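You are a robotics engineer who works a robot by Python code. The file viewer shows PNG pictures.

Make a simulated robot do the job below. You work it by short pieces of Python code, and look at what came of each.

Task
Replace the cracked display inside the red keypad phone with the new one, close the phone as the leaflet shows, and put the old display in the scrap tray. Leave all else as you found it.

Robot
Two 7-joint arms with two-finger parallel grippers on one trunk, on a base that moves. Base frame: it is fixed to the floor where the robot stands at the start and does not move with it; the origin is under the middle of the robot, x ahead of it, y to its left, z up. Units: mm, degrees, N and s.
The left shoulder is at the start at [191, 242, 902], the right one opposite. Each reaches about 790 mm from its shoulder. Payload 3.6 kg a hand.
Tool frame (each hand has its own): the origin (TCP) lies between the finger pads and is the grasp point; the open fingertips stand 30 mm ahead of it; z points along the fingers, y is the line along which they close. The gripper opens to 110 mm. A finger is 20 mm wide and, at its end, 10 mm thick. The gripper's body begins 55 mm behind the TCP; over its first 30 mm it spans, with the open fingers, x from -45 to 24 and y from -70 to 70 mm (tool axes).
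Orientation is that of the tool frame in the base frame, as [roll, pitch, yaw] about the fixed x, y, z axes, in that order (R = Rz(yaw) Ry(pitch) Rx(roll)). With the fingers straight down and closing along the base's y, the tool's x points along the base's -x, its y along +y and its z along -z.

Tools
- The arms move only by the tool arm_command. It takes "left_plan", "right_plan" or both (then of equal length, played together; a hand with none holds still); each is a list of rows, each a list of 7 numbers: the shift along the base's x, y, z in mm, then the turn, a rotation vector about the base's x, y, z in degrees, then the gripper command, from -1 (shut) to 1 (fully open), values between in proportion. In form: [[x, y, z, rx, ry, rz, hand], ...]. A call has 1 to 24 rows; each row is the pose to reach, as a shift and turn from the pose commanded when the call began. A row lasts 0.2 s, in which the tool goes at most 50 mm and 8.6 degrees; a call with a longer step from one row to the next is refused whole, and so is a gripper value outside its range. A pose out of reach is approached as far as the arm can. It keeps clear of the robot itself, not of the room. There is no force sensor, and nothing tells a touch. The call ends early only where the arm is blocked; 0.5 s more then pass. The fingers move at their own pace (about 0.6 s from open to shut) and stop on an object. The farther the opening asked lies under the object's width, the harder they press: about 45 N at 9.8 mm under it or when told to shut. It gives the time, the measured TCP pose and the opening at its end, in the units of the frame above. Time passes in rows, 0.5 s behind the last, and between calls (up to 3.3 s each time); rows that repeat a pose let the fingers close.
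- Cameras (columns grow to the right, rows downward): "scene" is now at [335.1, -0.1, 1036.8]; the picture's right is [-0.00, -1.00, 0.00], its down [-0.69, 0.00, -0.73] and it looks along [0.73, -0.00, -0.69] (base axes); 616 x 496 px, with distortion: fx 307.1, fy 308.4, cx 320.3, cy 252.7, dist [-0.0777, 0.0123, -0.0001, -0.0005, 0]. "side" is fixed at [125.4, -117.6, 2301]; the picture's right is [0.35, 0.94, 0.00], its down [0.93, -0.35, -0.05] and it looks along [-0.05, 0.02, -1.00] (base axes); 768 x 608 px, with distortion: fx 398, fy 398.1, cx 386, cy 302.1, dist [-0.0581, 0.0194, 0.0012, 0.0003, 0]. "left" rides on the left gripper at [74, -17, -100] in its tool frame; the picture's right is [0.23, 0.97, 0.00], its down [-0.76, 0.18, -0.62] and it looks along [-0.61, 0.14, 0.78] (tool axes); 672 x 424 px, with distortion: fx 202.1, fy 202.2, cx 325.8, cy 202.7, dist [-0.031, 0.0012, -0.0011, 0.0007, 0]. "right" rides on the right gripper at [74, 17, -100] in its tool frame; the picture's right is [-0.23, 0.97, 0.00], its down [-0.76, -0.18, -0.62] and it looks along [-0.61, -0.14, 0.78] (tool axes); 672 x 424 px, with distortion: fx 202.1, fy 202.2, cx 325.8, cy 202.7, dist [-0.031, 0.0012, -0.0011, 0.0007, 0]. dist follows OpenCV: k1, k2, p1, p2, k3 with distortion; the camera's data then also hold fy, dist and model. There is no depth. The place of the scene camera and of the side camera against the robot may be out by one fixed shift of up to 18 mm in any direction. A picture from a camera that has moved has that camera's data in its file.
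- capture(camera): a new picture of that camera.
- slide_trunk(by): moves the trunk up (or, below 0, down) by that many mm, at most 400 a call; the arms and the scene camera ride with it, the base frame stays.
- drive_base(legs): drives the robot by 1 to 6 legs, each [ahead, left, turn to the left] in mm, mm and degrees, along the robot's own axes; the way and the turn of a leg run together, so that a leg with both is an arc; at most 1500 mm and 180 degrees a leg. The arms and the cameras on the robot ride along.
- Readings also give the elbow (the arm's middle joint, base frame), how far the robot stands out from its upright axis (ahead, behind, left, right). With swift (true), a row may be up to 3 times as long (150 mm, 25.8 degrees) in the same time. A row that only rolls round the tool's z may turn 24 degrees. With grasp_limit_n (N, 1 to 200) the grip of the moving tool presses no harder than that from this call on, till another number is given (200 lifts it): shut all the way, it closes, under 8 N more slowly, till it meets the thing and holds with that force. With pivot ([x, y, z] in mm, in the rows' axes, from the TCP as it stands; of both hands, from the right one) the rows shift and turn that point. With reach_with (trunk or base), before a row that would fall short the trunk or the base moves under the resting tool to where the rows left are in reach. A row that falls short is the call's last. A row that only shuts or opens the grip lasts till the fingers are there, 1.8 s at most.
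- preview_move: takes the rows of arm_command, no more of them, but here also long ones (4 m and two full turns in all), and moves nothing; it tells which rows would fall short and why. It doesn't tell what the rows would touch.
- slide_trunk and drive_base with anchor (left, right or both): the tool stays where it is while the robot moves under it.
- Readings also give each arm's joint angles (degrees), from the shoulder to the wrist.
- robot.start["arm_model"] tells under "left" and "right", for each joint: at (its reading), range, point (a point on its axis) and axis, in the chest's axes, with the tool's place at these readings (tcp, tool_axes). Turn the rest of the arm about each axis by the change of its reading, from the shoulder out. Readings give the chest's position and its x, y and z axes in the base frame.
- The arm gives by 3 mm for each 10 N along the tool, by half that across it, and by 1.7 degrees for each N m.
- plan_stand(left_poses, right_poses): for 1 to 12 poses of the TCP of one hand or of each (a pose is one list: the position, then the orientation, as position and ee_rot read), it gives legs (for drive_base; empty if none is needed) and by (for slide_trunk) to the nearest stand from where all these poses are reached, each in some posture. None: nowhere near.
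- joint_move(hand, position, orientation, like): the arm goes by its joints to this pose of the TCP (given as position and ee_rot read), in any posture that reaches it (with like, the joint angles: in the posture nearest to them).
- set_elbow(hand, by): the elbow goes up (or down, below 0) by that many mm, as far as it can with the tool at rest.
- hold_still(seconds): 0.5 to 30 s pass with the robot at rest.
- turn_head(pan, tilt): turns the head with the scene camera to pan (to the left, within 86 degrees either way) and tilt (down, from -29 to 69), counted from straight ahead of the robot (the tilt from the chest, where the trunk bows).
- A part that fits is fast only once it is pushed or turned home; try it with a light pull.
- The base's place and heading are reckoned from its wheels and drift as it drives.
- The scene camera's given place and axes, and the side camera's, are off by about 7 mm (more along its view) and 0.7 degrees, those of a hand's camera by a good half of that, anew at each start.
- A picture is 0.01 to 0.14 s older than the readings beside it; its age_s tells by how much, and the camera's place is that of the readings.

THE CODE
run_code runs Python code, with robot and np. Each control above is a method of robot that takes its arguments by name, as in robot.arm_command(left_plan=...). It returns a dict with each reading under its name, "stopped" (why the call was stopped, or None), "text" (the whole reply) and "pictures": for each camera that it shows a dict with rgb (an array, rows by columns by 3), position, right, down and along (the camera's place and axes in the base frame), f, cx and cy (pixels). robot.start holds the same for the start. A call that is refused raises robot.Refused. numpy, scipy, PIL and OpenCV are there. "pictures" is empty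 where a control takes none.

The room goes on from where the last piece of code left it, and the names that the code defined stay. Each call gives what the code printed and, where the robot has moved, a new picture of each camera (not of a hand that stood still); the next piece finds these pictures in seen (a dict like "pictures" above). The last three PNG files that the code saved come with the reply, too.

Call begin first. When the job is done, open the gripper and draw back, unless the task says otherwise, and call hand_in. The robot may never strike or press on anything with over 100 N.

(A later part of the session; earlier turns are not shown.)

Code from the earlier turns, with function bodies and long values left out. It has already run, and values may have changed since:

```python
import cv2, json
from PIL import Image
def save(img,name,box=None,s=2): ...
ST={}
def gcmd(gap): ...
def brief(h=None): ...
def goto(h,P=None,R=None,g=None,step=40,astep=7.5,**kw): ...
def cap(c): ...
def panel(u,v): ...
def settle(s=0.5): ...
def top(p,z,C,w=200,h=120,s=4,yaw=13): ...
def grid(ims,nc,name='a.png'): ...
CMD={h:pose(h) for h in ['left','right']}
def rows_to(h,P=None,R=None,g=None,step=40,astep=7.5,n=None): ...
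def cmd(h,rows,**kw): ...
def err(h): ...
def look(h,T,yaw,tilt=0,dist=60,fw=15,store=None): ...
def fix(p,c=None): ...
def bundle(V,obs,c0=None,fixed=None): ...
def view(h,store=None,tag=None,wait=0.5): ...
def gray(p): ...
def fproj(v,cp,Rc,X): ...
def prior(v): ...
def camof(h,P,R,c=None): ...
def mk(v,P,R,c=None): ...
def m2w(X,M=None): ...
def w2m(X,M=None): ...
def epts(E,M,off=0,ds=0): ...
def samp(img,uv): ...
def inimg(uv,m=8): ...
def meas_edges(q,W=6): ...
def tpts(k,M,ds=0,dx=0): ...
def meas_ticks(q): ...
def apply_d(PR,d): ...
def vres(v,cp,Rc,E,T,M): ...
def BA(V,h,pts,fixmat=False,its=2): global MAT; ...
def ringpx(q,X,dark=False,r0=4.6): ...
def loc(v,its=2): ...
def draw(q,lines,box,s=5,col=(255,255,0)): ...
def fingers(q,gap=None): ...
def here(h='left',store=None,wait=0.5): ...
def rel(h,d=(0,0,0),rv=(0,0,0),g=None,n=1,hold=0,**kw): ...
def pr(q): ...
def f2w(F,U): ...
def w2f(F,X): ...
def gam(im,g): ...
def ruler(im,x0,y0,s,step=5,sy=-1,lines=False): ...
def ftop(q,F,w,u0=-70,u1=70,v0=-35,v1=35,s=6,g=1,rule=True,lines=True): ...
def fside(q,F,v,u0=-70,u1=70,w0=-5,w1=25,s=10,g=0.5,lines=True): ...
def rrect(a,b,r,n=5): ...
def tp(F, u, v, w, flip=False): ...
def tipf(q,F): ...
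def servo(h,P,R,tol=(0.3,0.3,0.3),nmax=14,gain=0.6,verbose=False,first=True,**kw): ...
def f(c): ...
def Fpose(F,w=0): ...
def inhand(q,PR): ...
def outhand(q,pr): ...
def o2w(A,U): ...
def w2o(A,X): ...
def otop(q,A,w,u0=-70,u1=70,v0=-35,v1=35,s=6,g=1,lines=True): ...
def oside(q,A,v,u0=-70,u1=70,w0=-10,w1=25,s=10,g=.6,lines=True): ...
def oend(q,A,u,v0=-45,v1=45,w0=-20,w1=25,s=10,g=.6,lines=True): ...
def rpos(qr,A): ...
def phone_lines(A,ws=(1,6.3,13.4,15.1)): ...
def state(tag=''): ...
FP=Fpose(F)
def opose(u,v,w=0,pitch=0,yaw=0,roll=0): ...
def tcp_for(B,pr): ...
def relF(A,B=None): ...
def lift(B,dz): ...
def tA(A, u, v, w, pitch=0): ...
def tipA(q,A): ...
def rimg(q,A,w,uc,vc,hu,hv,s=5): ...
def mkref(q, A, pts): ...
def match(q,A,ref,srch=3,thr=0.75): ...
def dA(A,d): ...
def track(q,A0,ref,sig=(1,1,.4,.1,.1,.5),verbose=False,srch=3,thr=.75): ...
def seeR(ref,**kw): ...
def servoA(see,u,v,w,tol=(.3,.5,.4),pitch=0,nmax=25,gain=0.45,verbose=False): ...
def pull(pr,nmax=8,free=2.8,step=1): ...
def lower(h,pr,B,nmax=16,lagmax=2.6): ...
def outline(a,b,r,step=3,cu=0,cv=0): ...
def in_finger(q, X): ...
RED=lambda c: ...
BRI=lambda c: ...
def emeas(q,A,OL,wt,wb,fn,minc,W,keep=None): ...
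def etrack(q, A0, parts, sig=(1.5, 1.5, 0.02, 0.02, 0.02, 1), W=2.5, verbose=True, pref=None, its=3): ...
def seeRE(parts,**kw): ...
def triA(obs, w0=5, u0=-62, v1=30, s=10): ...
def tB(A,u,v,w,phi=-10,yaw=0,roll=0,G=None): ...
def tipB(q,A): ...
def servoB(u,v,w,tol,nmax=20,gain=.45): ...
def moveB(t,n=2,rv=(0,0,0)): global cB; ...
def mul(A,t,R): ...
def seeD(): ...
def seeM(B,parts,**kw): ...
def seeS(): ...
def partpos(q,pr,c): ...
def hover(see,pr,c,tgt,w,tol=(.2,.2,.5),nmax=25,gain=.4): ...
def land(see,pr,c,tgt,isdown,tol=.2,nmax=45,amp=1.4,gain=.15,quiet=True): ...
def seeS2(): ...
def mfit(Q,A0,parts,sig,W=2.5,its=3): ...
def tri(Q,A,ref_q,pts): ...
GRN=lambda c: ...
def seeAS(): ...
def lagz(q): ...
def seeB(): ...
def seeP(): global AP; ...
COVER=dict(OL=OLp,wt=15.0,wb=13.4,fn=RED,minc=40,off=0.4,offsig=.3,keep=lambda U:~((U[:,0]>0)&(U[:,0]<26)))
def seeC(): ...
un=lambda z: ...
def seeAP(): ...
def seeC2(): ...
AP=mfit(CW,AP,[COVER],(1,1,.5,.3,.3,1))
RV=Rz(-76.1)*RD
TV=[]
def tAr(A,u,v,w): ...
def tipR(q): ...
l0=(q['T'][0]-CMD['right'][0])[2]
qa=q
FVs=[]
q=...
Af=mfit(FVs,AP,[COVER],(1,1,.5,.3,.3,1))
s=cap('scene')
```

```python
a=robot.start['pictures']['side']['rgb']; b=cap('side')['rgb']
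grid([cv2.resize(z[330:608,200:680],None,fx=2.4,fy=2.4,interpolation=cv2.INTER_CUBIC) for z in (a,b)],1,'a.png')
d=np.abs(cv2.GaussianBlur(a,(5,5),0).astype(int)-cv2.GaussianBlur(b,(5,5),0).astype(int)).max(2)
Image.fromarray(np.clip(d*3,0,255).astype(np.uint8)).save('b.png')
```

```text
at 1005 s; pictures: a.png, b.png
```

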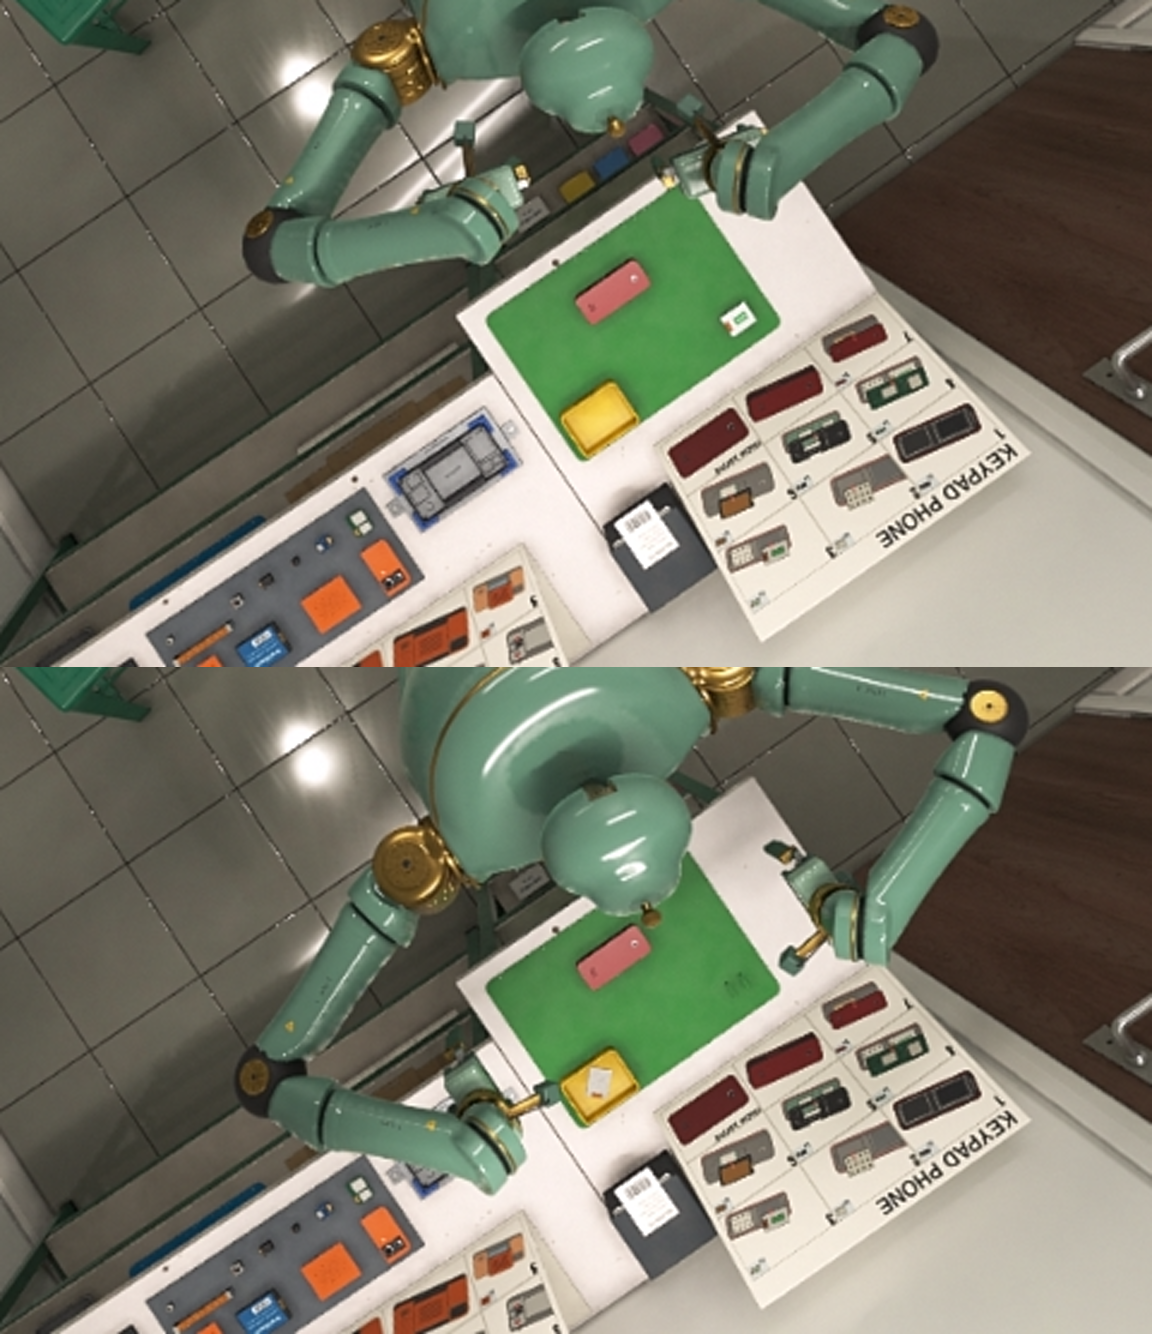

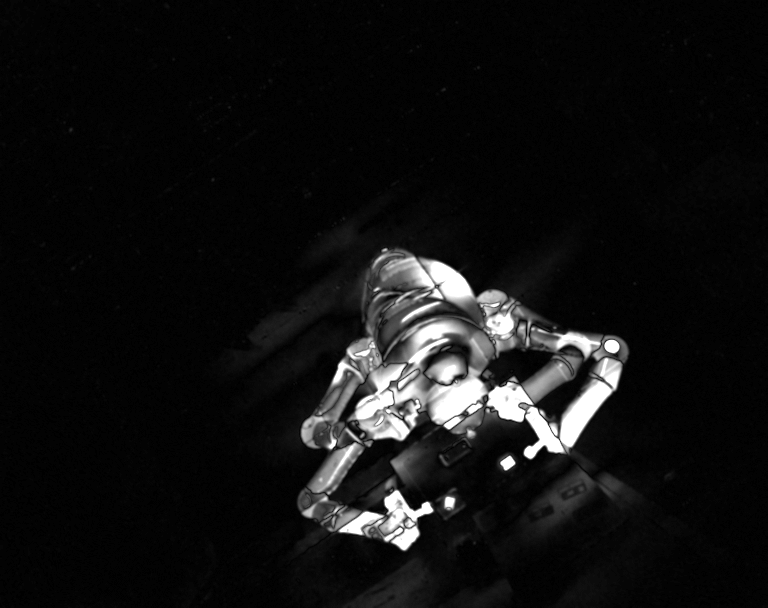

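Request:
hand_in()

```text
Handed in.
```

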